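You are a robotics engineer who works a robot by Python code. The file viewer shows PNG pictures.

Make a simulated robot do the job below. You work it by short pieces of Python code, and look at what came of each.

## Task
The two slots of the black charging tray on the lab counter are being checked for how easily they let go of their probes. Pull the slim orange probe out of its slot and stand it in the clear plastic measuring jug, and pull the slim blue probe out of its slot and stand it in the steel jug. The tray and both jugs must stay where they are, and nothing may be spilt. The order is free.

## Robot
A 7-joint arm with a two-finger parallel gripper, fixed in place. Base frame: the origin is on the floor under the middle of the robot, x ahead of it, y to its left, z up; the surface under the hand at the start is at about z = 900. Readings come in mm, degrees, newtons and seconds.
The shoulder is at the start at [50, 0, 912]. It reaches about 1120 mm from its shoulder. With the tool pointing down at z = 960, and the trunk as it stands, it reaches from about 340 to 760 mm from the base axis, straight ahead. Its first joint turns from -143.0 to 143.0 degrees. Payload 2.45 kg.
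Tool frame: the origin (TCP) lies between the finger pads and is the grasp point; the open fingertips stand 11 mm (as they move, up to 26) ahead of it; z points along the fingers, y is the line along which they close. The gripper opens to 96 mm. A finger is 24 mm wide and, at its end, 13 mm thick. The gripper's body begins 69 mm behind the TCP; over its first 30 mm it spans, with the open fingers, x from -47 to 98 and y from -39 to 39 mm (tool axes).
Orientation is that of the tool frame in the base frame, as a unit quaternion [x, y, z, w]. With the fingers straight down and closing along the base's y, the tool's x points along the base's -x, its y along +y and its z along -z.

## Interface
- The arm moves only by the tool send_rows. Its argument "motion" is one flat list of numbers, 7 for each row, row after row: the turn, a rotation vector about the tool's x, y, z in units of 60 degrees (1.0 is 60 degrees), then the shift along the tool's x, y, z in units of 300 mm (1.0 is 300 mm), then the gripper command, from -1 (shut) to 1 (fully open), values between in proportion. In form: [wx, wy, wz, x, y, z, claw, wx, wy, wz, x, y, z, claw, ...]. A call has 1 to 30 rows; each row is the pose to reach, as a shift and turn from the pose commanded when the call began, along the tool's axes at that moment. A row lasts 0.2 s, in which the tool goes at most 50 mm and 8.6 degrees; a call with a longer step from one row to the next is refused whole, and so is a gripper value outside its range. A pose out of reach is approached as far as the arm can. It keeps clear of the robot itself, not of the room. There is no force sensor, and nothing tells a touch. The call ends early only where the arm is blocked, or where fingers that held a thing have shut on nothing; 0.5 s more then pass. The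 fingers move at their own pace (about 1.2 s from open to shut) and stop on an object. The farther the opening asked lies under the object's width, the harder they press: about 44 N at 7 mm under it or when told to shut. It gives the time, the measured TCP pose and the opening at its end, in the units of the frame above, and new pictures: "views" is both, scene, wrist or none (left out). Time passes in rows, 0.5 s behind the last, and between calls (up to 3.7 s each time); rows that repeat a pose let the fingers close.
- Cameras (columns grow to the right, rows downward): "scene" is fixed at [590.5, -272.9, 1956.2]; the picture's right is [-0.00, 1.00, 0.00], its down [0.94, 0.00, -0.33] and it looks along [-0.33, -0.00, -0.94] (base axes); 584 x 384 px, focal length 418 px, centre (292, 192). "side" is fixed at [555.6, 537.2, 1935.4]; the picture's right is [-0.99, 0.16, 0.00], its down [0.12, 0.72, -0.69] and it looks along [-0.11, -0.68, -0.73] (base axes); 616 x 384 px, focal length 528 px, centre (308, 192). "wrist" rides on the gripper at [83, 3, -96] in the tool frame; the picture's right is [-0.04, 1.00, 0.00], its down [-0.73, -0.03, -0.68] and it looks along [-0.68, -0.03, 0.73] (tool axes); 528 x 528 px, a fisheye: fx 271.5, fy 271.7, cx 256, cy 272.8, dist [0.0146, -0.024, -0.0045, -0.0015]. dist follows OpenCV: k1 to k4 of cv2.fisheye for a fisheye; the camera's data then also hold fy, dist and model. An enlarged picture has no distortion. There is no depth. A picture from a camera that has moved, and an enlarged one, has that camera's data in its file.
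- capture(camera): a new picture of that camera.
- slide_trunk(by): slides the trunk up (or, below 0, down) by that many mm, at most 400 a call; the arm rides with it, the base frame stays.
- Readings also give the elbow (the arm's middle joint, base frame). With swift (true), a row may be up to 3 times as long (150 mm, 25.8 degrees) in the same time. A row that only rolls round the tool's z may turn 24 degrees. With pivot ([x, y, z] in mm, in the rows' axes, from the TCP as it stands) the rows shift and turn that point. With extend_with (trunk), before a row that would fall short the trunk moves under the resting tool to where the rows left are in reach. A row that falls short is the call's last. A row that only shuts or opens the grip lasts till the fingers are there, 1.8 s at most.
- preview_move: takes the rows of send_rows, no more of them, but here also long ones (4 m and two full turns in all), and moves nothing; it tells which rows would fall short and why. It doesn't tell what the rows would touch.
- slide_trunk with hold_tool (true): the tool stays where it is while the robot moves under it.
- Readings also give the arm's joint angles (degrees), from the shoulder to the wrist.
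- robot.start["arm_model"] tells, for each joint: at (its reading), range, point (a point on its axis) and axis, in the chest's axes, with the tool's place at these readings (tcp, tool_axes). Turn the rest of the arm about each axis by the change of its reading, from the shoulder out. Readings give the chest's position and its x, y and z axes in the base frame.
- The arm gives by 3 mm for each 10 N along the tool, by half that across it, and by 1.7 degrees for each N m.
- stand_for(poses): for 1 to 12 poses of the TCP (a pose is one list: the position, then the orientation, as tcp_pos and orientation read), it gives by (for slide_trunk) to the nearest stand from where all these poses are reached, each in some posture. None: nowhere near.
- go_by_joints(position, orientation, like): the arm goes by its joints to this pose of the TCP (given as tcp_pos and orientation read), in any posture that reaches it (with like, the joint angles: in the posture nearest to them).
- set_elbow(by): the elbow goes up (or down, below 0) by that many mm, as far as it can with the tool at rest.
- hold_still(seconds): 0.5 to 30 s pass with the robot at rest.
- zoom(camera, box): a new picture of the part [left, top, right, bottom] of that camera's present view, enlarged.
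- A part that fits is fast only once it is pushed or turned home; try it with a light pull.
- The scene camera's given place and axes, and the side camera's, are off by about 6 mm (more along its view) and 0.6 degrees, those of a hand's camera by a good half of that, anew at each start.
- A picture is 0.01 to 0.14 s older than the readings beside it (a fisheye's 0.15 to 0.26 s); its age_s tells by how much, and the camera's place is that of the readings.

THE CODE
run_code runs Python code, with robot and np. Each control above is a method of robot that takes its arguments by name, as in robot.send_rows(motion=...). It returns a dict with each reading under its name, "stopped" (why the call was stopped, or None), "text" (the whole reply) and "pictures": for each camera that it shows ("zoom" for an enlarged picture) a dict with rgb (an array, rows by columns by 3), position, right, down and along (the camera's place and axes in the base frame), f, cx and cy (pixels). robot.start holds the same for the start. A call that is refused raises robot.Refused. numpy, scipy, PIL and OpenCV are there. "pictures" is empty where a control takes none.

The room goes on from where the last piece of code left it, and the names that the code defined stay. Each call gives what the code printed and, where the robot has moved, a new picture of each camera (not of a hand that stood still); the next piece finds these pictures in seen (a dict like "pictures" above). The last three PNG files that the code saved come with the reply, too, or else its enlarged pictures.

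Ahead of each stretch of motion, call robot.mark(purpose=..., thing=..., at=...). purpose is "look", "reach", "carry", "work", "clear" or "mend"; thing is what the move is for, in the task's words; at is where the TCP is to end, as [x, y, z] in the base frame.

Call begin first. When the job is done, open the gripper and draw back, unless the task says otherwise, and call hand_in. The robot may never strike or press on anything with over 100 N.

Request:
begin()

```text
The code runs in /workdir/runs/start0.
clock: 0.0
tcp_pos: [446.1, -214.8, 1150.3]
orientation: [0.0, 1.0, 0.001, 0.0]
grip_width: 95.9
joint angles: [36.7, 4.3, -6.0, 19.3, 11.7, 29.9, -34.0]
elbow: [258.2, -90.1, 1457.4]
trunk travel left (down, up): [-572.0, 68.0]
chest position: [0.3, 0.3, 996.2]
chest axes: [[1.0, -0.0002, 0.0], [0.0002, 1.0, 0.0], [0.0, 0.0, 1.0]]
at 0 s; pictures: scene, wrist, side
```

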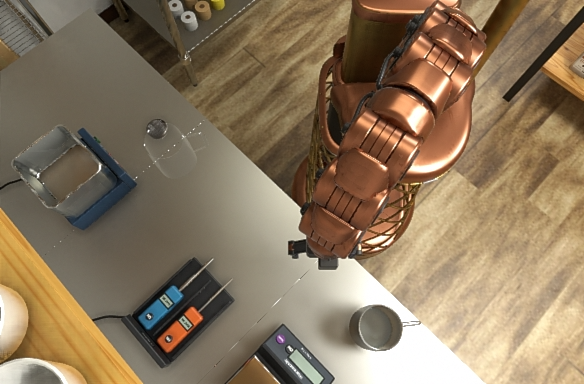

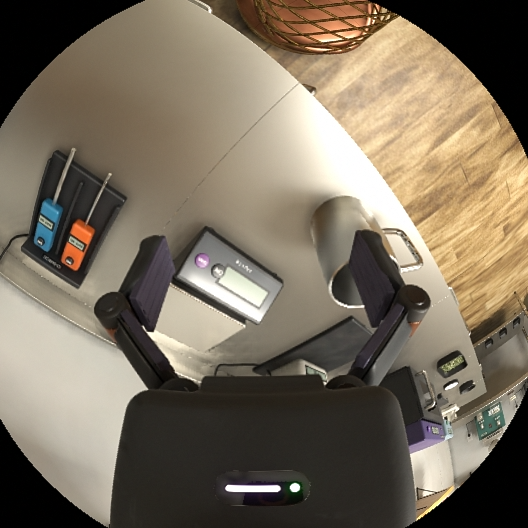

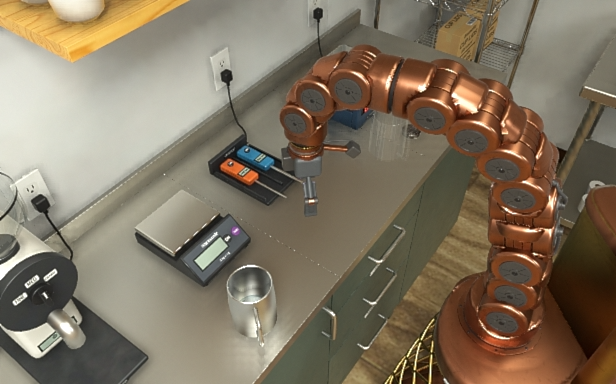

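```python
print(robot.start.keys())
print(robot.start['text'])
print(robot.start['arm_model'])
from PIL import Image
def save(p,name):
    Image.fromarray(np.asarray(p['rgb']).astype('uint8')).save(name)
z1=robot.zoom(camera='scene',box=[115,245,245,375]);print(z1['text'])
z2=robot.zoom(camera='side',box=[200,125,310,215])
z3=robot.zoom(camera='wrist',box=[10,135,150,295])
for z in (z1,z2,z3):
    p=z['pictures']['zoom'];print({k:(v if k!='rgb' else v.shape) for k,v in p.items()})
```

```text
dict_keys(['stopped', 'text', 'clock', 'tcp_pos', 'orientation', 'grip_width', 'joint angles', 'elbow', 'trunk travel left (down, up)', 'chest position', 'chest axes', 'pictures', 'arm_model'])
clock: 0.0
tcp_pos: [446.1, -214.8, 1150.3]
orientation: [0.0, 1.0, 0.001, 0.0]
grip_width: 95.9
joint angles: [36.7, 4.3, -6.0, 19.3, 11.7, 29.9, -34.0]
elbow: [258.2, -90.1, 1457.4]
trunk travel left (down, up): [-572.0, 68.0]
chest position: [0.3, 0.3, 996.2]
chest axes: [[1.0, -0.0002, 0.0], [0.0002, 1.0, 0.0], [0.0, 0.0, 1.0]]
{'at': [36.7, 4.33, -6.01, 19.29, 11.7, 29.86, -34.01], 'range': [[-141.0, 141.0], [-24.0, 37.0], [-36.0, 36.0], [-17.0, 37.0], [-164.0, 164.0], [-39.0, 39.0], [-172.0, 172.0]], 'point': [[50.0, 0.0, -84.9], [62.6, -9.4, 138.5], [92.0, -22.2, 273.9], [258.3, -87.2, 462.1], [316.1, -126.2, 461.6], [445.9, -214.0, 365.6], [445.9, -214.0, 305.6]], 'axis': [[0.0, 0.0, -1.0], [1.793, 2.4052, 0.0001], [1.5625, -1.1648, -0.4492], [2.1881, 3.2485, -0.8121], [0.8285, -0.5599, -0.0071], [1.6797, 2.4857, -0.0009], [-0.0001, -0.0003, -1.0]], 'slides': [False, False, False, False, False, False, False], 'tcp': [445.9, -214.1, 154.0], 'tool_axes': [[-1.0, 0.0006, 0.0001], [0.0006, 1.0, -0.0003], [-0.0001, -0.0003, -1.0]]}
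2.95 times; it has an f, cx and cy of its own
{'position': array([ 590.5, -272.9, 1956.2]), 'right': array([-0.0024,  1.    ,  0.    ]), 'down': array([ 0.9446,  0.0023, -0.3282]), 'along': array([-3.282e-01, -8.000e-04, -9.446e-01]), 'f': 1234.2, 'cx': 622.8, 'cy': -156.6, 'age_s': 0.054, 'rgb': (384, 584, 3)}
{'position': array([ 555.6,  537.2, 1935.4]), 'right': array([-0.9869,  0.1613,  0.    ]), 'down': array([ 0.117 ,  0.7157, -0.6886]), 'along': array([-0.1111, -0.6795, -0.7252]), 'f': 2250.7, 'cx': 534.1, 'cy': 285.9, 'age_s': 0.074, 'rgb': (384, 616, 3)}
{'position': array([ 363.7, -211. , 1247.2]), 'right': array([0.0416, 0.9992, 0.    ]), 'down': array([ 0.7337, -0.0305,  0.6787]), 'along': array([ 0.6781, -0.0283, -0.7343]), 'f': 456.7, 'cx': 715.9, 'cy': 437.4, 'age_s': 0.238, 'rgb': (528, 528, 3)}
at 0 s; pictures: 002_zoom.png, 003_zoom.png, 004_zoom.png
```

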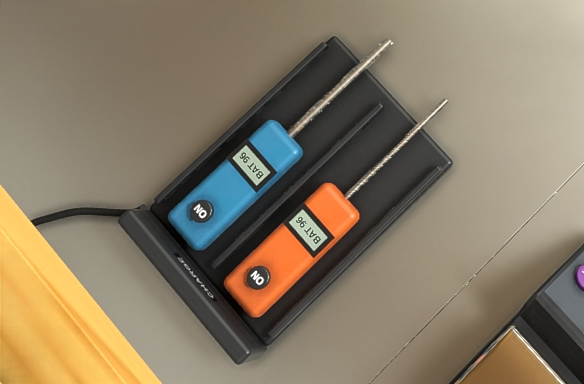

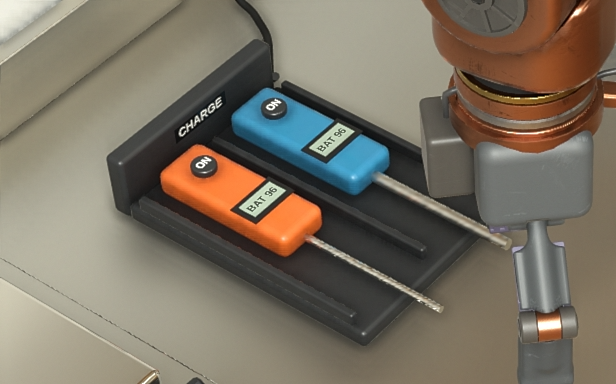

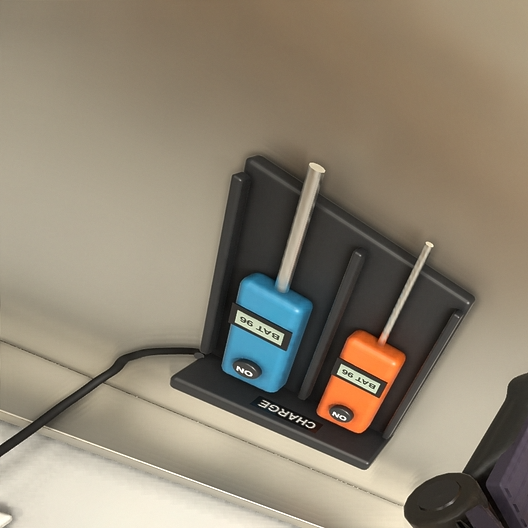

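```python
z4=robot.zoom(camera='scene',box=[120,100,230,195])
z5=robot.zoom(camera='side',box=[330,85,450,185])
z6=robot.zoom(camera='scene',box=[335,290,435,365])
z7=robot.zoom(camera='side',box=[200,255,310,360])
z8=robot.zoom(camera='wrist',box=[295,180,435,320])
Z={i:z['pictures']['zoom'] for i,z in enumerate([z1,z2,z3,z4,z5,z6,z7,z8],1)}
save(Z[4],'a.png');save(Z[5],'b.png')
im=Image.new('RGB',(584+616,384));im.paste(Image.fromarray(Z[6]['rgb']),(0,0));im.paste(Image.fromarray(Z[7]['rgb']),(584,0));im.save('c.png')
```

```text
at 0 s; pictures: a.png, b.png, c.png
```

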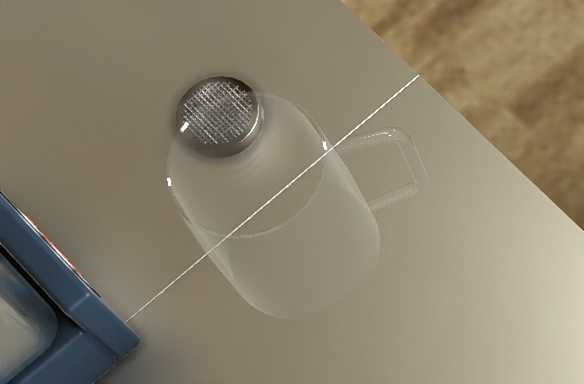

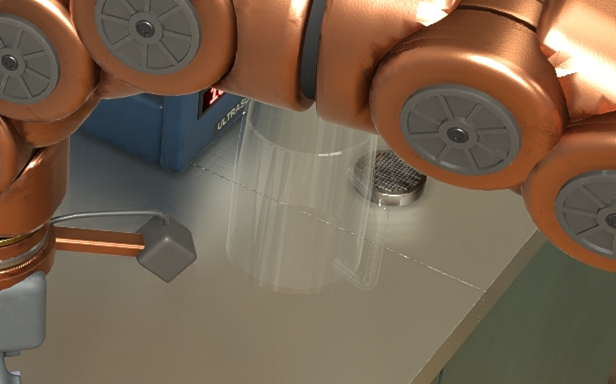

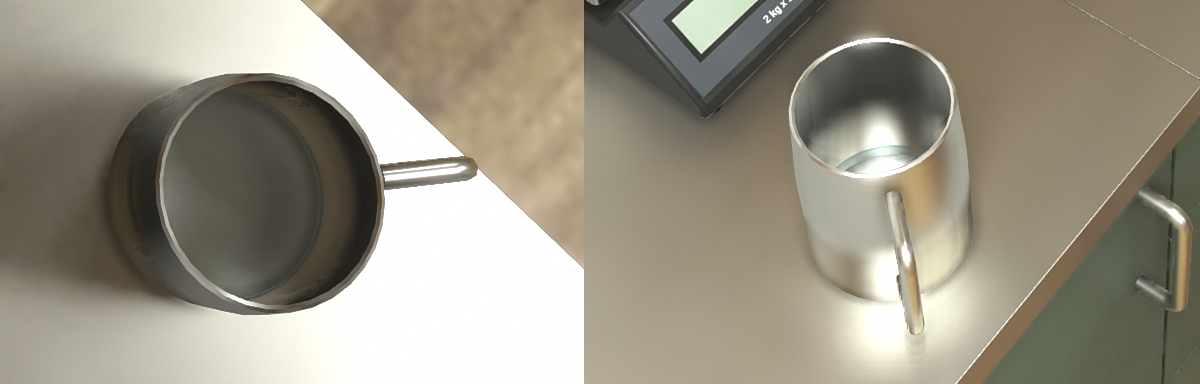

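```python
import cv2
def ray(p,u,v):
    if p.get('dist') is not None and 'dist' in p:
        K=np.array([[p['f'],0,p['cx']],[0,p.get('fy',p['f']),p['cy']],[0,0,1.]])
        x,y=cv2.fisheye.undistortPoints(np.array([[[u,v]]],float),K,np.array(p['dist'],float))[0,0]
    else:
        x=(u-p['cx'])/p['f'];y=(v-p['cy'])/p['f']
    d=x*np.array(p['right'])+y*np.array(p['down'])+np.array(p['along'])
    return np.array(p['position'],float),d/np.linalg.norm(d)
def tri(*obs):
    A=np.zeros((3,3));b=np.zeros(3);rs=[ray(*o) for o in obs]
    for o,d in rs:
        M=np.eye(3)-np.outer(d,d);A+=M;b+=M@o
    X=np.linalg.solve(A,b)
    return X.round(1),[round(float(np.linalg.norm(np.cross(X-o,d))),1) for o,d in rs]
def onz(p,u,v,z):
    o,d=ray(p,u,v);return (o+d*(z-o[2])/d[2]).round(1)
def proj(p,X):
    d=np.array(X,float)-p['position'];c=np.array([d@p['right'],d@p['down'],d@p['along']])
    if p.get('dist') is not None:
        K=np.array([[p['f'],0,p['cx']],[0,p.get('fy',p['f']),p['cy']],[0,0,1.]])
        return cv2.fisheye.projectPoints(c.reshape(1,1,3),np.zeros(3),np.zeros(3),K,np.array(p['dist'],float))[0][0,0]
    return np.array([p['cx']+p['f']*c[0]/c[2],p['cy']+p['f']*c[1]/c[2]])
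pts={'oON':[(257,278),(204,163),(341,414)],'bON':[(201,211),(274,105),(246,371)],
'otip':[(446,101),(441,309),(429,244)],'btip':[(390,43),(508,244),(317,167)],
'oroot':[(348,195),(308,238),(383,340)],'broot':[(291,133),(376,177),(283,289)],
'odisp':[(310,232),(262,200),(359,379)],'bdisp':[(252,166),(332,140),(260,327)],
'trayc1':[(451,161),(364,337),(474,297)]}
for k,v in pts.items():
    print(k,tri((Z[1],*v[0]),(Z[2],*v[1]),(Z[3],*v[2])),tri((Z[1],*v[0]),(Z[2],*v[1])),tri((Z[1],*v[0]),(Z[3],*v[2])),tri((Z[2],*v[1]),(Z[3],*v[2])))
save(Z[8],'a.png')
print(robot.start['pictures']['wrist'].keys())
```

```text
oON (array([ 598.8, -550.8,  936.9]), [7.6, 7.8, 7.8]) (array([ 595.8, -563.8,  915.4]), [0.2, 0.2]) (array([ 599.9, -551.5,  943.1]), [6.3, 6.3]) (array([ 594.6, -530.8,  951.5]), [4.0, 4.0])
bON (array([ 549.9, -599.7,  937.6]), [8.2, 8.4, 9.0]) (array([ 545.1, -614.5,  914.5]), [0.6, 0.6]) (array([ 551.6, -600.3,  943.8]), [7.2, 7.2]) (array([ 545.7, -569.9,  958.6]), [3.5, 3.5])
otip (array([ 462.8, -414.5,  919.7]), [7.8, 8.2, 9.8]) (array([ 456.2, -422.4,  900.6]), [1.8, 1.8]) (array([ 463.7, -412.9,  934.8]), [6.7, 6.7]) (array([ 464. , -401.6,  932.3]), [7.4, 7.4])
btip (array([ 413.8, -465.5,  916.3]), [7.0, 7.8, 10.2]) (array([ 406.4, -473. ,  899.7]), [1.2, 1.2]) (array([ 416.4, -463.8,  928.2]), [7.1, 7.1]) (array([ 415.8, -440.4,  941.9]), [6.9, 6.9])
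oroot (array([ 537.3, -488.9,  919.6]), [8.2, 7.3, 8.4]) (array([ 532.7, -499.6,  899.4]), [1.8, 1.8]) (array([ 537.5, -488.4,  928.9]), [6.9, 6.9]) (array([ 536.1, -472. ,  933.7]), [5.0, 5.0])
broot (array([ 489.4, -538.7,  920.4]), [9.1, 8.9, 10.4]) (array([ 482.6, -551.7,  897.2]), [1.8, 1.8]) (array([ 490.9, -538.1,  930.1]), [8.2, 8.2]) (array([ 487.8, -507.4,  946.6]), [5.4, 5.4])
odisp (array([ 564.4, -514. ,  934.6]), [6.8, 8.4, 7.8]) (array([ 560.8, -525.2,  913.1]), [0.3, 0.3]) (array([ 565.2, -514.2,  942.7]), [5.4, 5.4]) (array([ 561.2, -496. ,  948.8]), [5.5, 5.5])
bdisp (array([ 514.9, -565.3,  932. ]), [7.6, 8.3, 8.9]) (array([ 509.5, -578. ,  910.4]), [0.8, 0.8]) (array([ 516.5, -565.4,  939.4]), [6.7, 6.7]) (array([ 511.9, -536.2,  954.6]), [4.3, 4.3])
trayc1 (array([ 510.2, -408.9,  906.6]), [8.6, 6.3, 8.4]) (array([ 505.2, -417.3,  888.8]), [2.6, 2.6]) (array([ 509.6, -407.9,  919. ]), [7.1, 7.1]) (array([ 511.1, -398.2,  916.3]), [5.1, 5.1])
dict_keys(['position', 'right', 'down', 'along', 'f', 'cx', 'cy', 'fy', 'dist', 'model', 'age_s', 'rgb'])
at 0 s; pictures: a.png
```

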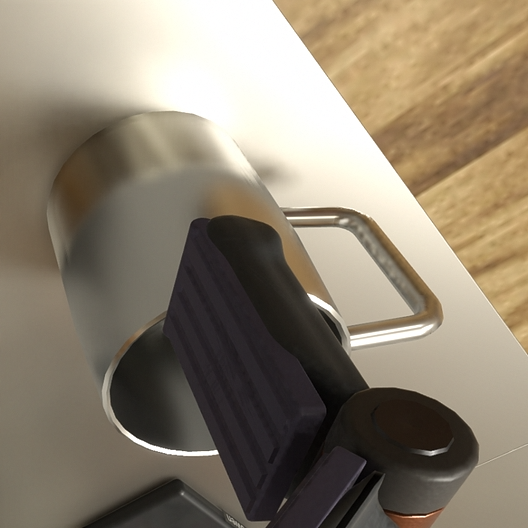

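```python
def zm(cam,box):
    return robot.zoom(camera=cam,box=box)['pictures']['zoom']
Z[9]=zm('scene',[215,255,411,384]);Z[10]=zm('side',[120,170,360,320]);Z[11]=zm('wrist',[150,200,310,360])
save(Z[9],'a.png');save(Z[10],'b.png');save(Z[11],'c.png')
```

```text
at 0 s; pictures: a.png, b.png, c.png
```

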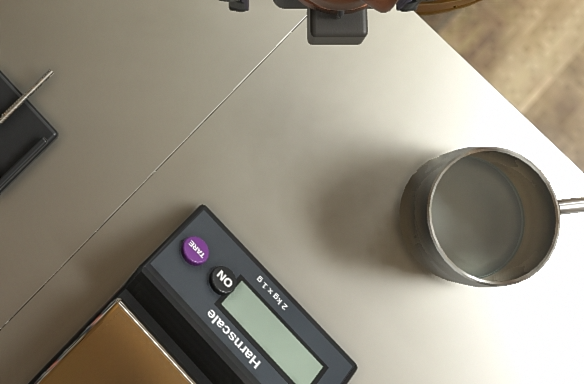

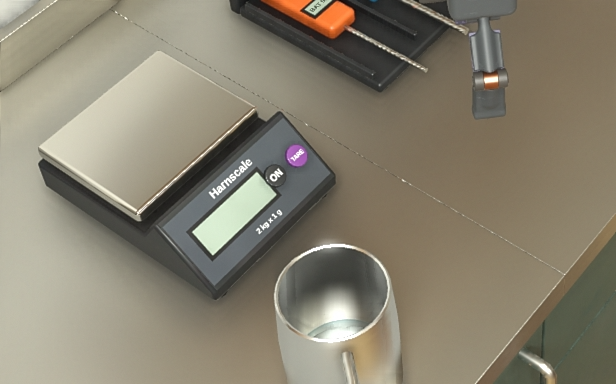

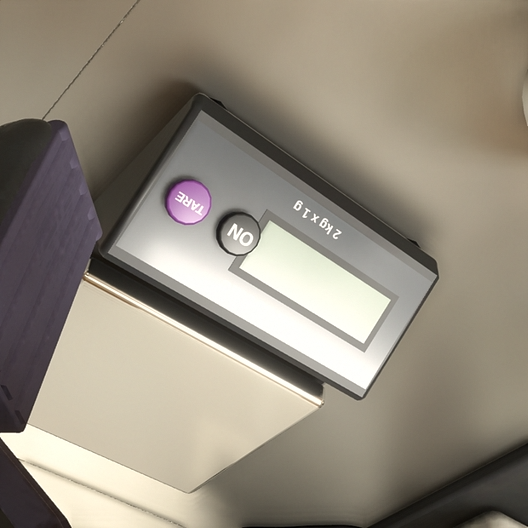

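```python
Z[12]=zm('side',[205,135,275,185]);Z[13]=zm('scene',[120,300,200,370]);Z[14]=zm('wrist',[15,190,110,290])
def save2(p,name,s=2):
    im=Image.fromarray(np.asarray(p['rgb']).astype('uint8'));im.resize((im.width*s,im.height*s),Image.LANCZOS).save(name)
def gam(p,g=0.6):
    q=dict(p);q['rgb']=(255*(p['rgb']/255.)**g).astype('uint8');return q
save2(gam(Z[12]),'a.png');save2(gam(Z[13]),'b.png');save2(gam(Z[14]),'c.png')
```

```text
at 0 s; pictures: a.png, b.png, c.png
```

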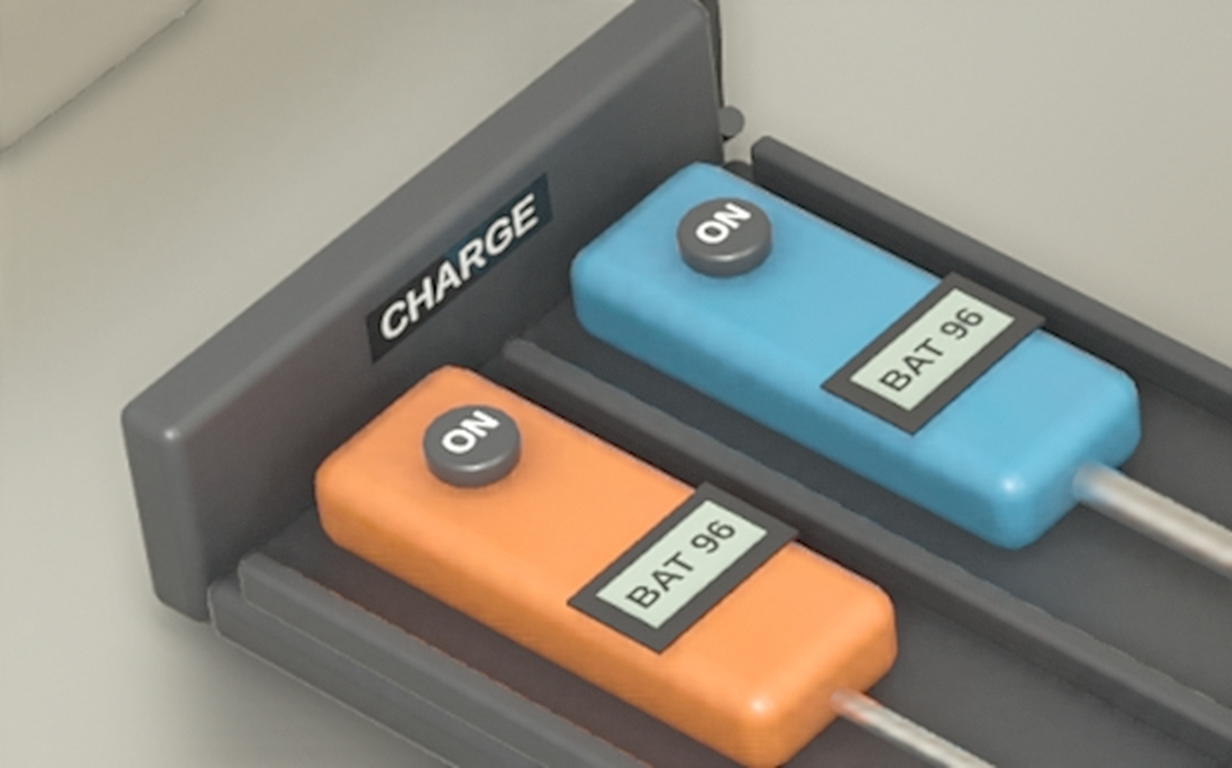

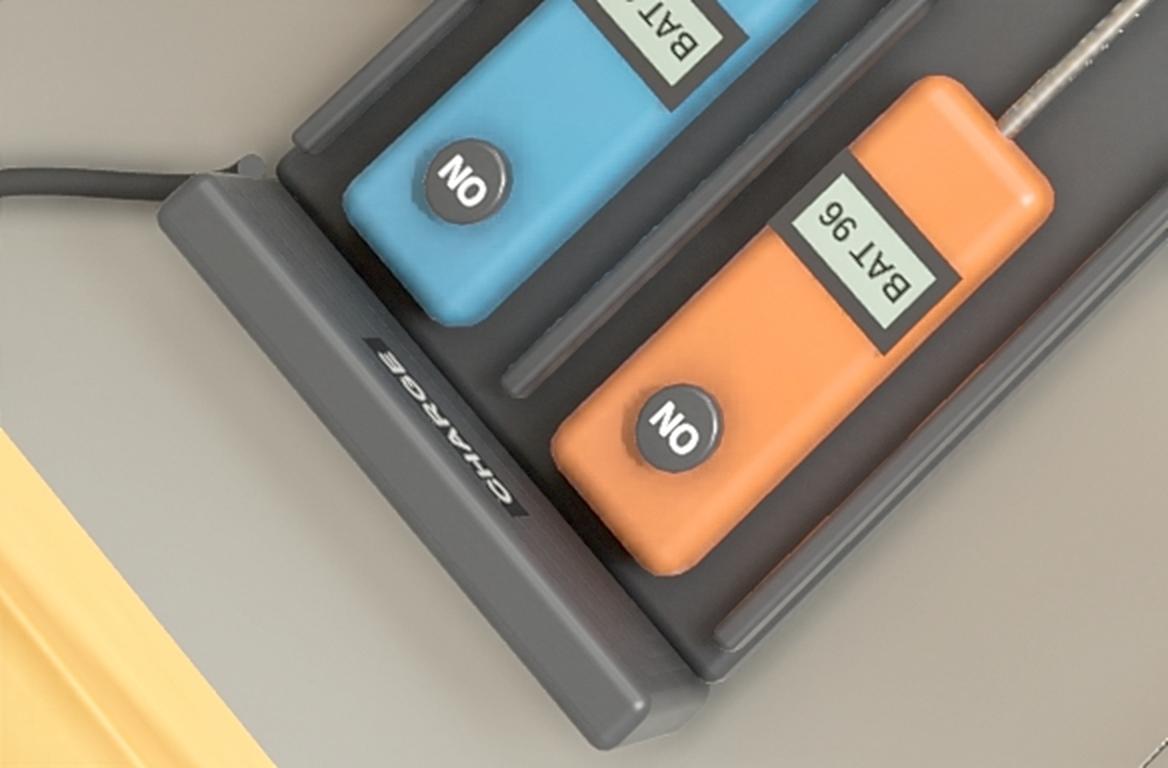

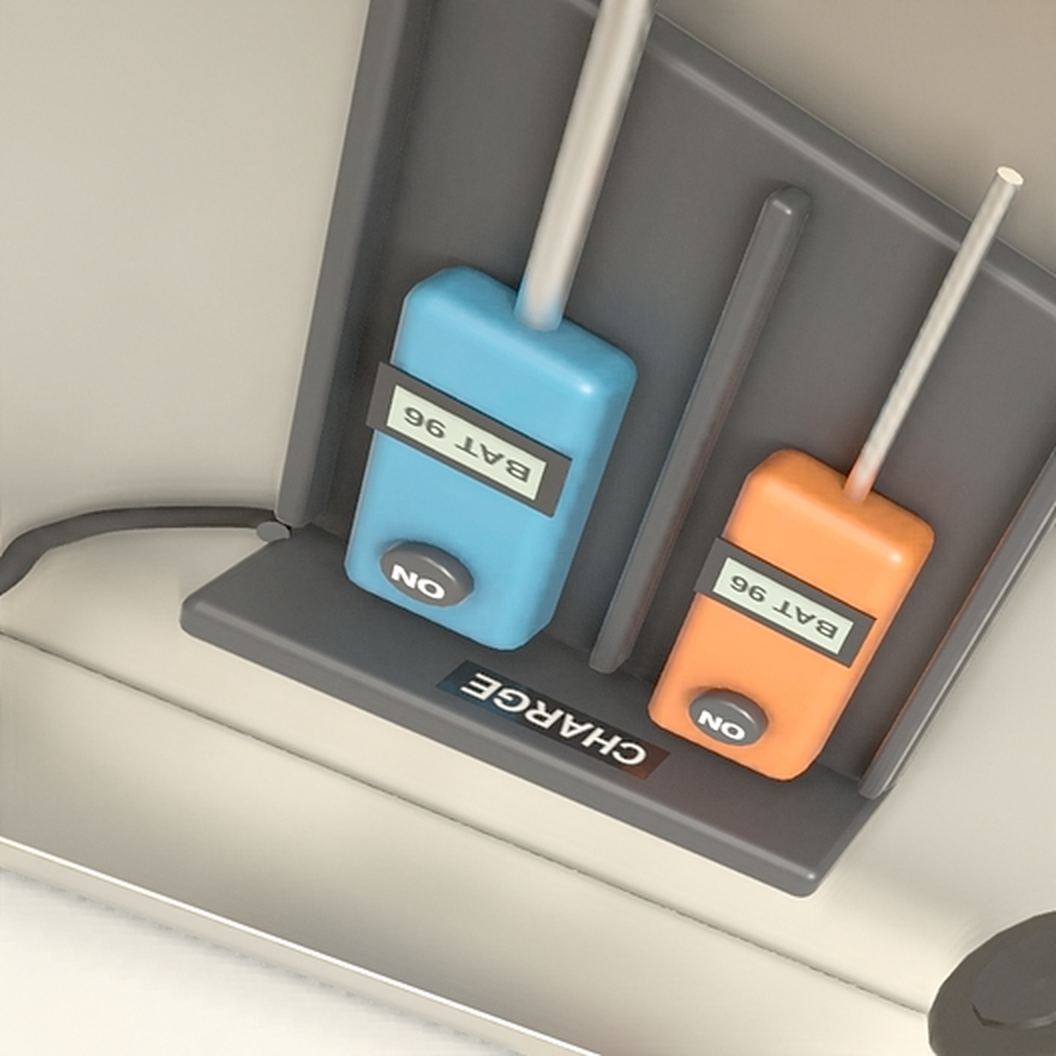

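```python
from scipy.spatial.transform import Rotation as R, Slerp
from scipy.optimize import least_squares
S=robot.start
pose0=(np.array(S['tcp_pos'],float),R.from_quat(S['orientation']).as_matrix())
V={}
def reg(name,p,cam,pose=None):
    q=dict(p);q['cam']=cam;q['pose']=pose;V[name]=q;return q
for i,c in {1:'scene',2:'side',3:'wrist',4:'scene',5:'side',6:'scene',7:'side',8:'wrist',9:'scene',10:'side',11:'wrist',12:'side',13:'scene',14:'wrist'}.items(): reg(i,Z[i],c,pose0)
for c in ('scene','side','wrist'): reg(c+'0',S['pictures'][c],c,pose0)
OBS={}
def ob(name,view,u,v,s=1,sig=1.0): OBS.setdefault(name,[]).append((view,u/s,v/s,sig))
for k in ('otip','btip','oroot','broot'):
    for vw,uv in zip((1,2,3),pts[k]): ob(k,vw,*uv,sig=2.5)
def ob3(name,views,uvs,s=1,sig=1.0):
    for vw,uv in zip(views,uvs):
        if uv is not None: ob(name,vw,*uv,s=s,sig=sig)
t=(12,13,14)
ob3('oTL',t,[(600,597),(885,329),(838,654)],2);ob3('oTR',t,[(712,500),(792,223),(712,592)],2)
ob3('oBR',t,[(767,535),(843,173),(727,557)],2);ob3('oBL',t,[(657,627),(936,279),(853,622)],2)
ob3('bTL',t,[(850,379),(672,85),(534,500)],2);ob3('bTR',t,[(956,288),None,(386,426)],2)
ob3('bBR',t,[(1013,318),None,(396,384)],2);ob3('bBL',t,[(910,411),(721,37),(546,463)],2)
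ob3('oON',t,[(471,433),(675,428),(723,724)],2,1.5);ob3('bON',t,[(724,224),(463,181),(419,582)],2,1.5)
ob3('cTL',t,[(366,317),(511,518),(648,780)],2,1.5);ob3('cTR',t,[(547,174),(364,341),(436,686)],2,1.5)
ob3('cBR',t,[(552,219),(381,338),(465,660)],2,1.5);ob3('cBL',t,[(372,363),(528,514),(670,753)],2,1.5)
t=(9,10,11)
ob3('tare',t,[(196,249),(297,155),(188,203)]);ob3('sON',t,[(224,280),(276,175),(239,236)])
ob3('s1',t,[(241,282),(277,195),(271,221)]);ob3('s2',t,[(221,305),(257,172),(240,268)]);ob3('s3',t,[(321,376),(212,255),(391,297)]);ob3('s4',t,[None,(192,232),(364,343)])
ob3('seam1',(10,'wrist0'),[(565,273),(300,83)],sig=1.5)
ob3('seam2',(4,5),[(419,75),(486,291)],sig=1.5);ob3('mesh',(4,5),[(218,112),(390,172)],sig=3)
CAL={'scene':np.zeros(6),'side':np.zeros(6),'wrist':np.zeros(6)}
def cor(p,cal=None):
    if not isinstance(p,dict): p=V[p]
    c=(cal or CAL)[p['cam']];q=dict(p)
    M=np.array([p['right'],p['down'],p['along']],float).T
    M2=M@R.from_rotvec(np.radians(c[:3])).as_matrix()
    q['position']=np.array(p['position'])+M@c[3:];q['right'],q['down'],q['along']=M2.T
    return q
ZP={'seam1':(900,2),'seam2':(900,2)}
def BA(extra=None,verbose=True):
    global CAL,P
    names=[k for k in OBS if len(OBS[k])>=2]
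    x0=np.concatenate([CAL['scene'],CAL['side'],CAL['wrist']]+[tri(*[(cor(v),u,w) for v,u,w,s in OBS[k]])[0] for k in names])
    def res(x,det=False):
        cal={'scene':x[:6],'side':x[6:12],'wrist':x[12:18]}
        r=list(x[:6]/[.4,.4,.4,4,4,7])+list(x[6:12]/[.4,.4,.4,4,4,7])+list(x[12:18]/[.25,.25,.25,2.2,2.2,4])
        cv={};D={}
        for i,k in enumerate(names):
            X=x[18+3*i:21+3*i]
            for v,u,w,s in OBS[k]:
                if v not in cv: cv[v]=cor(v,cal)
                e=(proj(cv[v],X)-[u,w]);r+=list(e/s);D.setdefault(k,[]).append(round(float(np.linalg.norm(e)),1))
            if k in ZP: r.append((X[2]-ZP[k][0])/ZP[k][1])
        if extra: r+=list(extra(cal,{k:x[18+3*i:21+3*i] for i,k in enumerate(names)}))
        return D if det else np.array(r)
    s=least_squares(res,x0,loss='soft_l1',f_scale=2.5)
    x=s.x;CAL={'scene':x[:6],'side':x[6:12],'wrist':x[12:18]};P={k:x[18+3*i:21+3*i] for i,k in enumerate(names)}
    D=res(x,True);cov=np.sqrt(np.diag(np.linalg.inv(s.jac.T@s.jac)))
    for c in CAL: print(c,CAL[c].round(2))
    if verbose:
        for i,k in enumerate(names): print(k,P[k].round(1),D[k],cov[18+3*i:21+3*i].round(1))
BA()
```

```text
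scene [-0.53  0.02  0.12  0.16  4.33  4.82]
side [ 0.33 -0.37  0.01 -2.26 -1.92 -3.63]
wrist [ 0.1  -0.05 -0.13  0.16 -1.12 -4.36]
otip [ 469.5 -418.4  921. ] [0.2, 0.2, 0.2] [3.2 3.4 3.9]
btip [ 420.2 -467.8  920.5] [2.0, 1.1, 0.9] [3.3 3.8 4.1]
oroot [ 544.8 -493.8  920.4] [1.0, 1.7, 1.6] [3.4 3.8 4. ]
broot [ 496.5 -542.5  922.4] [1.4, 0.3, 1.0] [3.4 4.1 4.1]
oTL [ 586.8 -514.2  934.9] [0.6, 0.4, 0.5] [3.3 3.2 2.9]
oTR [ 565.4 -535.5  935.4] [1.0, 0.7, 0.6] [3.3 3.3 2.9]
oBR [ 555.7 -525.8  934.5] [0.9, 0.8, 0.7] [3.2 3.3 2.9]
oBL [ 577.  -504.4  935.1] [0.5, 0.4, 0.4] [3.2 3.2 2.8]
bTL [ 537.5 -563.8  934.9] [0.3, 0.3, 0.1] [3.3 3.4 2.9]
bTR [ 516.1 -584.6  935.6] [0.2, 0.2] [3.3 3.8 3.3]
bBR [ 506.5 -576.   934.2] [0.7, 0.7] [3.3 3.8 3.3]
bBL [ 527.6 -554.3  934.4] [0.3, 0.5, 0.5] [3.3 3.4 2.9]
oON [ 606.6 -555.4  939.5] [0.4, 0.2, 0.4] [3.3 3.4 3.1]
bON [ 557.2 -604.8  939.5] [0.4, 0.2, 0.4] [3.4 3.7 3.1]
cTL [ 623.9 -586.7  942.1] [0.8, 0.3, 0.9] [3.4 3.6 3.2]
cTR [ 588.8 -621.5  941.9] [0.5, 1.7, 1.0] [3.4 3.7 3.2]
cBR [ 588.6 -621.9  930.6] [0.5, 0.7, 1.2] [3.4 3.8 3.3]
cBL [ 623.7 -587.   930.7] [0.8, 0.5, 0.5] [3.4 3.6 3.2]
tare [ 606.1 -298.7  954.1] [1.1, 1.4, 0.6] [3.1 2.6 2.6]
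sON [ 627.7 -277.6  954.2] [0.8, 0.9, 0.7] [3.1 2.6 2.6]
s1 [ 629.5 -263.6  941.8] [0.9, 0.7, 0.5] [3.1 2.6 2.6]
s2 [ 644.8 -279.2  959.1] [0.3, 0.3, 0.1] [3.1 2.6 2.6]
s3 [ 692.7 -204.8  937.2] [3.4, 3.0, 1.3] [3.2 2.7 2.8]
s4 [ 705.6 -219.8  958.1] [0.1, 0.1] [3.2 2.7 2.6]
seam1 [ 375.  -160.6  901.2] [1.0, 1.2] [3.2 2.8 1.8]
seam2 [  19.7 -514.4  898.9] [0.6, 0.8] [4.3 3.8 1.9]
mesh [  55.1 -647.9  910.3] [0.6, 0.7] [5.1 5.3 5.7]
at 0 s; pictures: none, as the robot has not moved
```

```python
d0=np.array([-1,1,0])/2**.5; l0=np.array([1,1,0])/2**.5; up=np.array([0,0,1.])
def al(X): X=np.array(X);return np.array([X@d0,X@l0,X[2]]).round(1)
def W(a,l,z): return a*d0+l*l0+z*up
for k in P: print(k,al(P[k]))
def T(*o): 
    X,e=tri(*[(cor(v),u,w) for v,u,w in o]);return X,al(X),e
print('midrail rear top',T((12,515/2,346/2),(13,512/2,386/2),(14,604/2,665/2)))
print('midrail front top',T((1,379,105),(2,424,243),(14,788/2,204/2)))
print('rail O rear top',T((12,250/2,562/2),(13,725/2,638/2),(14,872/2,792/2)))
print('rail B rear top',T((12,763/2,143/2),(13,302/2,140/2),(14,288/2,519/2)))
print('wall top corner',T((12,171/2,434/2),(13,641/2,706/2),(14,813/2,877/2)))
print('base corner',T((1,449,160),(2,364,335),(3,471,298)))
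print('o front top corner',T((12,757/2,703/2),(13,1028/2,200/2),(14,891/2,557/2)))
for nm,uvs in {'o':[(552,440),(668,577),(1054,200),(932,75),(690,305),(780,480),(600,525),(985,112)],'b':[(343,200),(455,327),(440,90),(600,205),(385,275)]}.items():
    print(nm,[al(onz(cor(13),u/2,v/2,924)) for u,v in uvs])
# circle fits
def fitcirc(obs,x0,zfix=None):
    def res(x):
        r=[]
        for v,uvs in obs:
            for u,w in uvs:
                o,d=ray(cor(v),u,w);z=x[2] if zfix is None else zfix;X=o+d*(z-o[2])/d[2];r.append(np.hypot(*(X[:2]-x[:2]))-x[3])
        return r
    s=least_squares(res,x0);return s.x.round(1),np.round(s.fun,1)
steel=[(6,[(157,195),(384,200),(270,73),(272,314),(190,107),(350,107),(190,277),(350,281)]),(7,[(206,108),(372,103),(290,38),(288,179),(231,60),(345,57),(232,158),(350,155)]),(8,[(102,400),(125,345),(165,315),(130,443),(185,456),(350,335),(325,302)])]
print('steel rim',fitcirc(steel,[560,-60,1040,45]))
print('steel base',fitcirc([(6,[(108,185),(125,130),(130,250)]),(7,[(305,304),(250,285),(365,280),(388,235)]),(8,[(160,111),(90,140),(50,195)])],[560,-60,900,45],903))
clear=[(4,[(166,170),(329,160),(240,238),(262,94),(300,108),(185,216),(300,212),(185,125)]),(5,[(320,155),(270,142),(247,118),(365,142)])]
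print('clear rim',fitcirc(clear,[130,-580,1040,45]))
print('clear base',fitcirc([(4,[(295,319),(250,303),(350,296),(380,240)]),(5,[(295,293),(245,277),(226,247),(345,283)])],[130,-580,900,45],901))
print('upstand foot',[al(onz(cor('side0'),u,v,900)) for u,v in [(120,206),(168,173),(300,70)]],[al(onz(cor(14),u/2,v/2,900)) for u,v in [(0,632),(575,870),(920,1010)]])
Z[15]=zm('side',[0,0,260,160]);Z[16]=zm('scene',[0,100,260,384]);reg(15,Z[15],'side');reg(16,Z[16],'scene');save(Z[15],'a.png');save(Z[16],'b.png')
```

```text
otip [-627.8   36.2  921. ]
btip [-628.   -33.7  920.5]
oroot [-734.4   36.1  920.4]
broot [-734.7  -32.6  922.4]
oTL [-778.5   51.3  934.9]
oTR [-778.4   21.1  935.4]
oBR [-764.8   21.1  934.5]
oBL [-764.7   51.3  935.1]
bTL [-778.8  -18.6  934.9]
bTR [-778.3  -48.4  935.6]
bBR [-765.4  -49.1  934.2]
bBL [-765.   -18.8  934.4]
oON [-821.6   36.2  939.5]
bON [-821.7  -33.7  939.5]
cTL [-856.    26.3  942.1]
cTR [-855.8  -23.2  941.9]
cBR [-855.9  -23.5  930.6]
cBL [-856.1   26.   930.7]
tare [-639.8  217.4  954.1]
sON [-640.1  247.6  954.2]
s1 [-631.5  258.7  941.8]
s2 [-653.3  258.5  959.1]
s3 [-634.6  345.   937.2]
s4 [-654.3  343.5  958.1]
seam1 [-378.7  151.6  901.2]
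seam2 [-377.6 -349.8  898.9]
mesh [-497.1 -419.2  910.3]
midrail rear top (array([ 598.1, -595.8,  922.2]), array([-844.2,    1.6,  922.2]), [0.7, 0.4, 0.5])
midrail front top (array([ 473.2, -472.1,  923.5]), array([-6.684e+02,  8.000e-01,  9.235e+02]), [0.7, 2.2, 2.8])
rail O rear top (array([ 648.5, -545.8,  922.3]), array([-844.5,   72.6,  922.3]), [0.6, 0.4, 0.5])
rail B rear top (array([ 547.9, -646.4,  922.2]), array([-844.5,  -69.7,  922.2]), [0.2, 0.3, 0.2])
wall top corner (array([ 659.4, -555.2,  947.3]), array([-858.9,   73.7,  947.3]), [0.1, 0.3, 0.2])
base corner (array([ 517.1, -415. ,  907.6]), array([-659.1,   72.2,  907.6]), [1.4, 1.8, 1.8])
o front top corner (array([ 560.7, -487.6,  930.2]), array([-741.3,   51.7,  930.2]), [0.5, 0.5, 0.7])
o [array([-844.6,   16.8,  924. ]), array([-844.6,   55. ,  924. ]), array([-737.8,   55. ,  924. ]), array([-739.4,   16.8,  924. ]), array([-806.7,   16.4,  924. ]), array([-815.7,   56.9,  924. ]), array([-848.2,   37. ,  924. ]), array([-736.3,   30.8,  924. ])]
b [array([-845.6,  -52.8,  924. ]), array([-844.9,  -15.5,  924. ]), array([-816.6,  -56. ,  924. ]), array([-807.2,  -13. ,  924. ]), array([-848.8,  -34.4,  924. ])]
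steel rim (array([ 583.3,  -86.8, 1030.3,   46.6]), array([ 0. , -0.5,  1.4, -0.7, -0.2,  2.5,  0.6, -2. ,  0.2, -0.6, -0.5,
        1.2,  0.6, -2.9, -1.6,  1.6,  1.1,  0.2, -1. ,  1.7,  0.4, -0.8,
       -0.6]))
steel base (array([582.9, -85.3, 927.8,  50.8]), array([ 0.9,  1. , -2.2,  1.1, -0.2,  0.6, -1.7, -0.6, -0. ,  1.2]))
clear rim (array([ 150.6, -584.3, 1029.1,   47.7]), array([ 0.6,  1.6,  0.8, -0.7, -0.7,  0.2, -0.6, -0.1,  0.1, -1.1, -0.5,
        0.6]))
clear base (array([ 148.8, -584.4,  849.7,   53.2]), array([ 0.5, -0.7, -2. , -1.1,  0.6,  1.6,  0.3,  0.8]))
upstand foot [array([-981.5,  304.8,  900. ]), array([-970.5,  141.1,  900. ]), array([-976.2, -494.6,  900. ])] [array([-980.8, -139.9,  900. ]), array([-981.7,    7.4,  900. ]), array([-980.8,  119.6,  900. ])]
at 0 s; pictures: a.png, b.png
```

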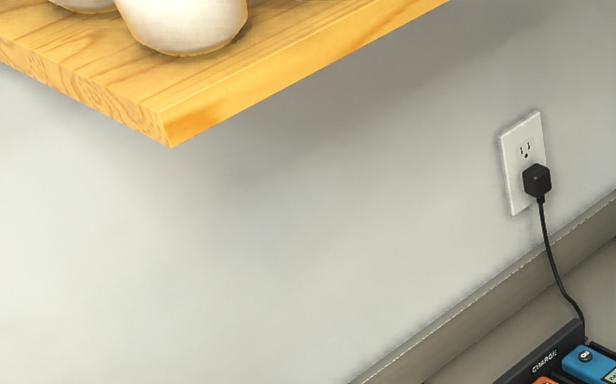

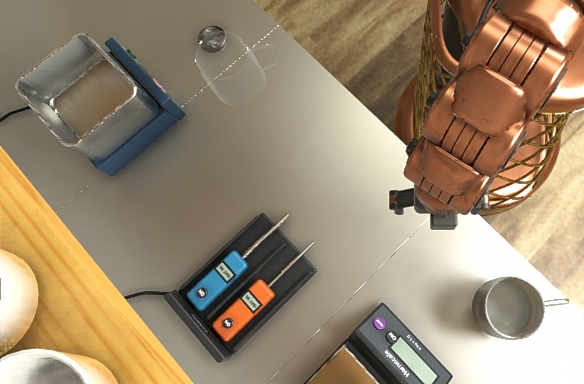

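```python
o1,r1=ray(cor(16),0,147);_,r2=ray(cor(16),192,384);n=np.cross(r1,r2)
o,d=ray(cor(15),163,112);X=o+d*((o1-o)@n)/(d@n);print('shelf top corner',X,al(X))
print('clear handle',T((4,419,190),(5,366,286)),onz(cor(4),402,135,1015))
print('steel handle',onz(cor(6),476,167,1010))
print('bath corner',T((4,138,342),(5,180,172)))
w0=cor('wrist0')
for x in (12,-12):
  for y in (-48,48):
    print(x,y,proj(w0,pose0[0]+pose0[1]@[x,y,11]).round(1),proj(V['wrist0'],pose0[0]+pose0[1]@[x,y,11]).round(1))
def Rtool(az,dip):
    # tool z heads to azimuth az, dip degrees below level; tool x (rod, camera) on the lower / near side
    h=np.array([np.cos(np.radians(az)),np.sin(np.radians(az)),0]);c,s=np.cos(np.radians(dip)),np.sin(np.radians(dip))
    z=c*h-s*up;x=-s*h-c*up;return np.array([x,np.cross(z,x),z]).T
CMD=[np.array([446.0,-214.5,1150.2]),Rtool(0,90),1.0]
def rows_for(poses,base=None):
    p0,R0=(base or CMD)[:2];out=[]
    for p,M,g in poses:
        out+=list(np.degrees(R.from_matrix(R0.T@M).as_rotvec())/60)+list(R0.T@(p-p0)/300)+[float(g)]
    return [float(x) for x in out]
def gw(w): return w/48-1
Rg=Rtool(-45,90);print(Rg)
go=W(-793,36,948);gb=W(-793,-34,948)
JC=np.array([150.,-584.3,1030]);JS=np.array([583.3,-86.5,1030])
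def pose(p,M): return [float(x) for x in list(p)+list(R.from_matrix(M).as_quat())]
print(robot.preview_move(motion=rows_for([(go+80*up,Rg,1),(go,Rg,1),(gb,Rg,1)]))['text'])
for az in (-30,-45,-60,-80,-110):
    print('clear',az,robot.stand_for(poses=[pose(JC+45*up,Rtool(az,22)),pose(JC+200*up,Rtool(az,22))])['text'])
for az in (-45,-30,-10,10):
    print('steel',az,robot.stand_for(poses=[pose(JS+45*up,Rtool(az,22)),pose(JS+200*up,Rtool(az,22))])['text'])
```

```text
shelf top corner [ 813.78577208 -245.73193936 1503.45963478] [-749.2  401.7 1503.5]
clear handle (array([ 120.9, -502.3,  928.8]), array([-440.7, -269.7,  928.8]), [0.7, 0.7]) [ 124.5 -495.7 1015. ]
steel handle [ 572.2    4.  1010. ]
bath corner (array([ 217. , -687.6,  899. ]), array([-639.6, -332.8,  899. ]), [0.8, 0.8])
12 -48 [160.9 236.1] [158.  232.5]
12 48 [349.8 230.1] [352.6 225.9]
-12 -48 [171.7 270.7] [169.3 268.3]
-12 48 [342.3 266. ] [344.8 263.1]
[[-7.07106781e-01  7.07106781e-01  4.32978028e-17]
 [ 7.07106781e-01  7.07106781e-01 -4.32978028e-17]
 [-6.12323400e-17  0.00000000e+00 -1.00000000e+00]]
would fall short: row 1, 2, 3 (row 1: joint 6 at its end (1 is at the shoulder); short by 73.0 mm and 9.0 degrees; no clear posture reaches the last pose from here; it does with the tool turned by [0.0, -15.0, 0.0] degrees about the base axes; with extend_with the robot looks for a place from which the rows are in reach)
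clear -30 by: 0.0
clear -45 by: 0.0
clear -60 by: 0.0
clear -80 by: 0.0
clear -110 by: 0.0
steel -45 by: 0.0
steel -30 by: 0.0
steel -10 by: -100.0
steel 10 by: -100.0
at 0 s; pictures: scene, wrist, side
```

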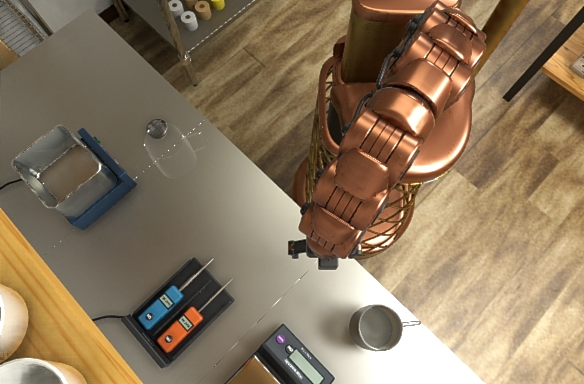

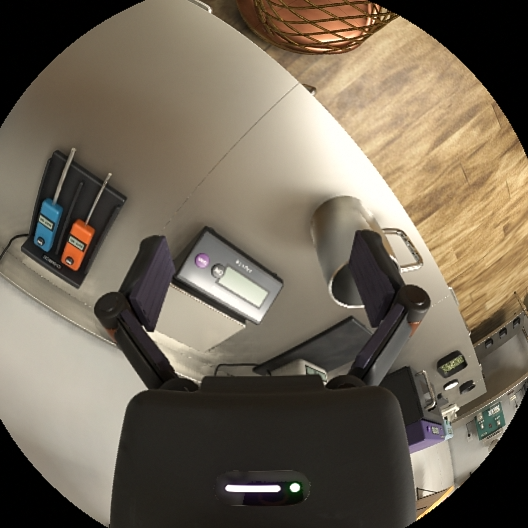

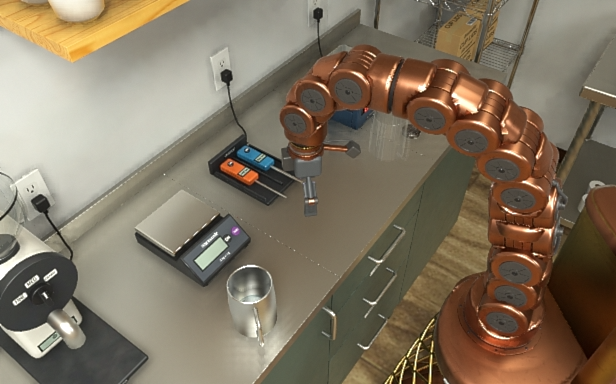

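```python
AM=S['arm_model']
def fk(q,trunk=0,allpts=False):
    Rm=np.eye(3);t=np.zeros(3);ps=[]
    for i in range(7):
        p=np.array(AM['point'][i]);ps.append(Rm@p+t)
        Ri=R.from_rotvec(np.array(AM['axis'][i])*np.radians(q[i]-AM['at'][i])).as_matrix()
        t=t+Rm@(p-Ri@p);Rm=Rm@Ri
    off=np.array([0.3,0.3,996.2+trunk])
    X=Rm@np.array(AM['tcp'])+t+off;M=Rm@np.array(AM['tool_axes']).T
    return (X,M,np.array(ps)+off) if allpts else (X,M)
lo,hi=np.array(AM['range']).T
def ik(p,M,q0,trunk=0):
    def res(q):
        X,Mq=fk(q,trunk);return np.concatenate([X-p,200*R.from_matrix(M.T@Mq).as_rotvec(),0.01*(q-q0)*[1,3,2,4,1,3,1]])
    s=least_squares(res,np.clip(q0,lo+.01,hi-.01),bounds=(lo,hi));return s.x.round(1),round(float(np.linalg.norm(s.fun[:6])),1)
q0=np.array(AM['at'])
for tr in (0,40,65):
  for dip in (90,85,80,75):
    print(tr,dip,[ik(W(-790,36,z),Rtool(-45,dip),q0,tr) for z in (948,1020)])
for a in (-793,-780,-770):
  for dip in (90,85,80):
    print(a,dip,[robot.stand_for(poses=[pose(W(a,l,z),Rtool(-45,dip)) for l in (36,-34)])['text'] for z in (946,1000)])
```

```text
0 90 [(array([47.5, 23.2, -1.2, -0.9,  0.9, 33. ,  0.2]), 73.2), (array([47.5, 21.2, -1.2, -0.9,  1.1, 34.7,  0.2]), 77.1)]
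0 85 [(array([47.5, 23.3, -1.2, -0.9,  0.9, 32.2,  0.2]), 60.7), (array([47.5, 21.3, -1.2, -0.9,  1.1, 33.9,  0.2]), 64.5)]
0 80 [(array([47.5, 23.3, -1.3, -0.9,  0.9, 31.3,  0.2]), 48.3), (array([47.5, 21.3, -1.2, -0.9,  1.1, 33. ,  0.2]), 51.9)]
0 75 [(array([47.5, 23.4, -1.3, -0.9,  0.8, 30.4,  0.2]), 36.0), (array([47.5, 21.4, -1.2, -0.9,  1.1, 32.2,  0.2]), 39.5)]
40 90 [(array([47.5, 24.3, -1.3, -0.9,  0.7, 32. ,  0.2]), 73.3), (array([47.5, 22.3, -1.2, -0.9,  1. , 33.8,  0.2]), 74.3)]
40 85 [(array([47.5, 24.4, -1.3, -0.9,  0.7, 31.1,  0.2]), 60.9), (array([47.5, 22.4, -1.2, -0.9,  1. , 33. ,  0.2]), 61.8)]
40 80 [(array([47.5, 24.5, -1.3, -0.9,  0.7, 30.2,  0.2]), 48.6), (array([47.5, 22.4, -1.2, -0.9,  1. , 32.1,  0.2]), 49.3)]
40 75 [(array([47.5, 24.6, -1.3, -0.9,  0.7, 29.2,  0.2]), 36.5), (array([47.5, 22.5, -1.2, -0.9,  1. , 31.2,  0.2]), 36.9)]
65 90 [(array([47.5, 25. , -1.3, -0.9,  0.7, 31.2,  0.2]), 74.2), (array([47.5, 23. , -1.2, -0.9,  0.9, 33.2,  0.2]), 73.4)]
65 85 [(array([47.5, 25.1, -1.3, -0.9,  0.6, 30.3,  0.2]), 61.9), (array([47.5, 23.1, -1.2, -0.9,  0.9, 32.4,  0.2]), 60.9)]
65 80 [(array([47.5, 25.2, -1.3, -0.9,  0.6, 29.4,  0.2]), 49.7), (array([47.5, 23.1, -1.2, -0.9,  0.9, 31.5,  0.2]), 48.4)]
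65 75 [(array([47.5, 25.3, -1.3, -0.9,  0.6, 28.5,  0.2]), 37.7), (array([47.5, 23.2, -1.3, -0.9,  0.9, 30.6,  0.2]), 36.1)]
-793 90 ['by: None', 'by: None']
-793 85 ['by: None', 'by: None']
-793 80 ['by: 0.0', 'by: 0.0']
-780 90 ['by: None', 'by: None']
-780 85 ['by: 0.0', 'by: None']
-780 80 ['by: 0.0', 'by: 0.0']
-770 90 ['by: None', 'by: None']
-770 85 ['by: 0.0', 'by: 0.0']
-770 80 ['by: 0.0', 'by: 0.0']
at 0 s; pictures: scene, wrist, side
```

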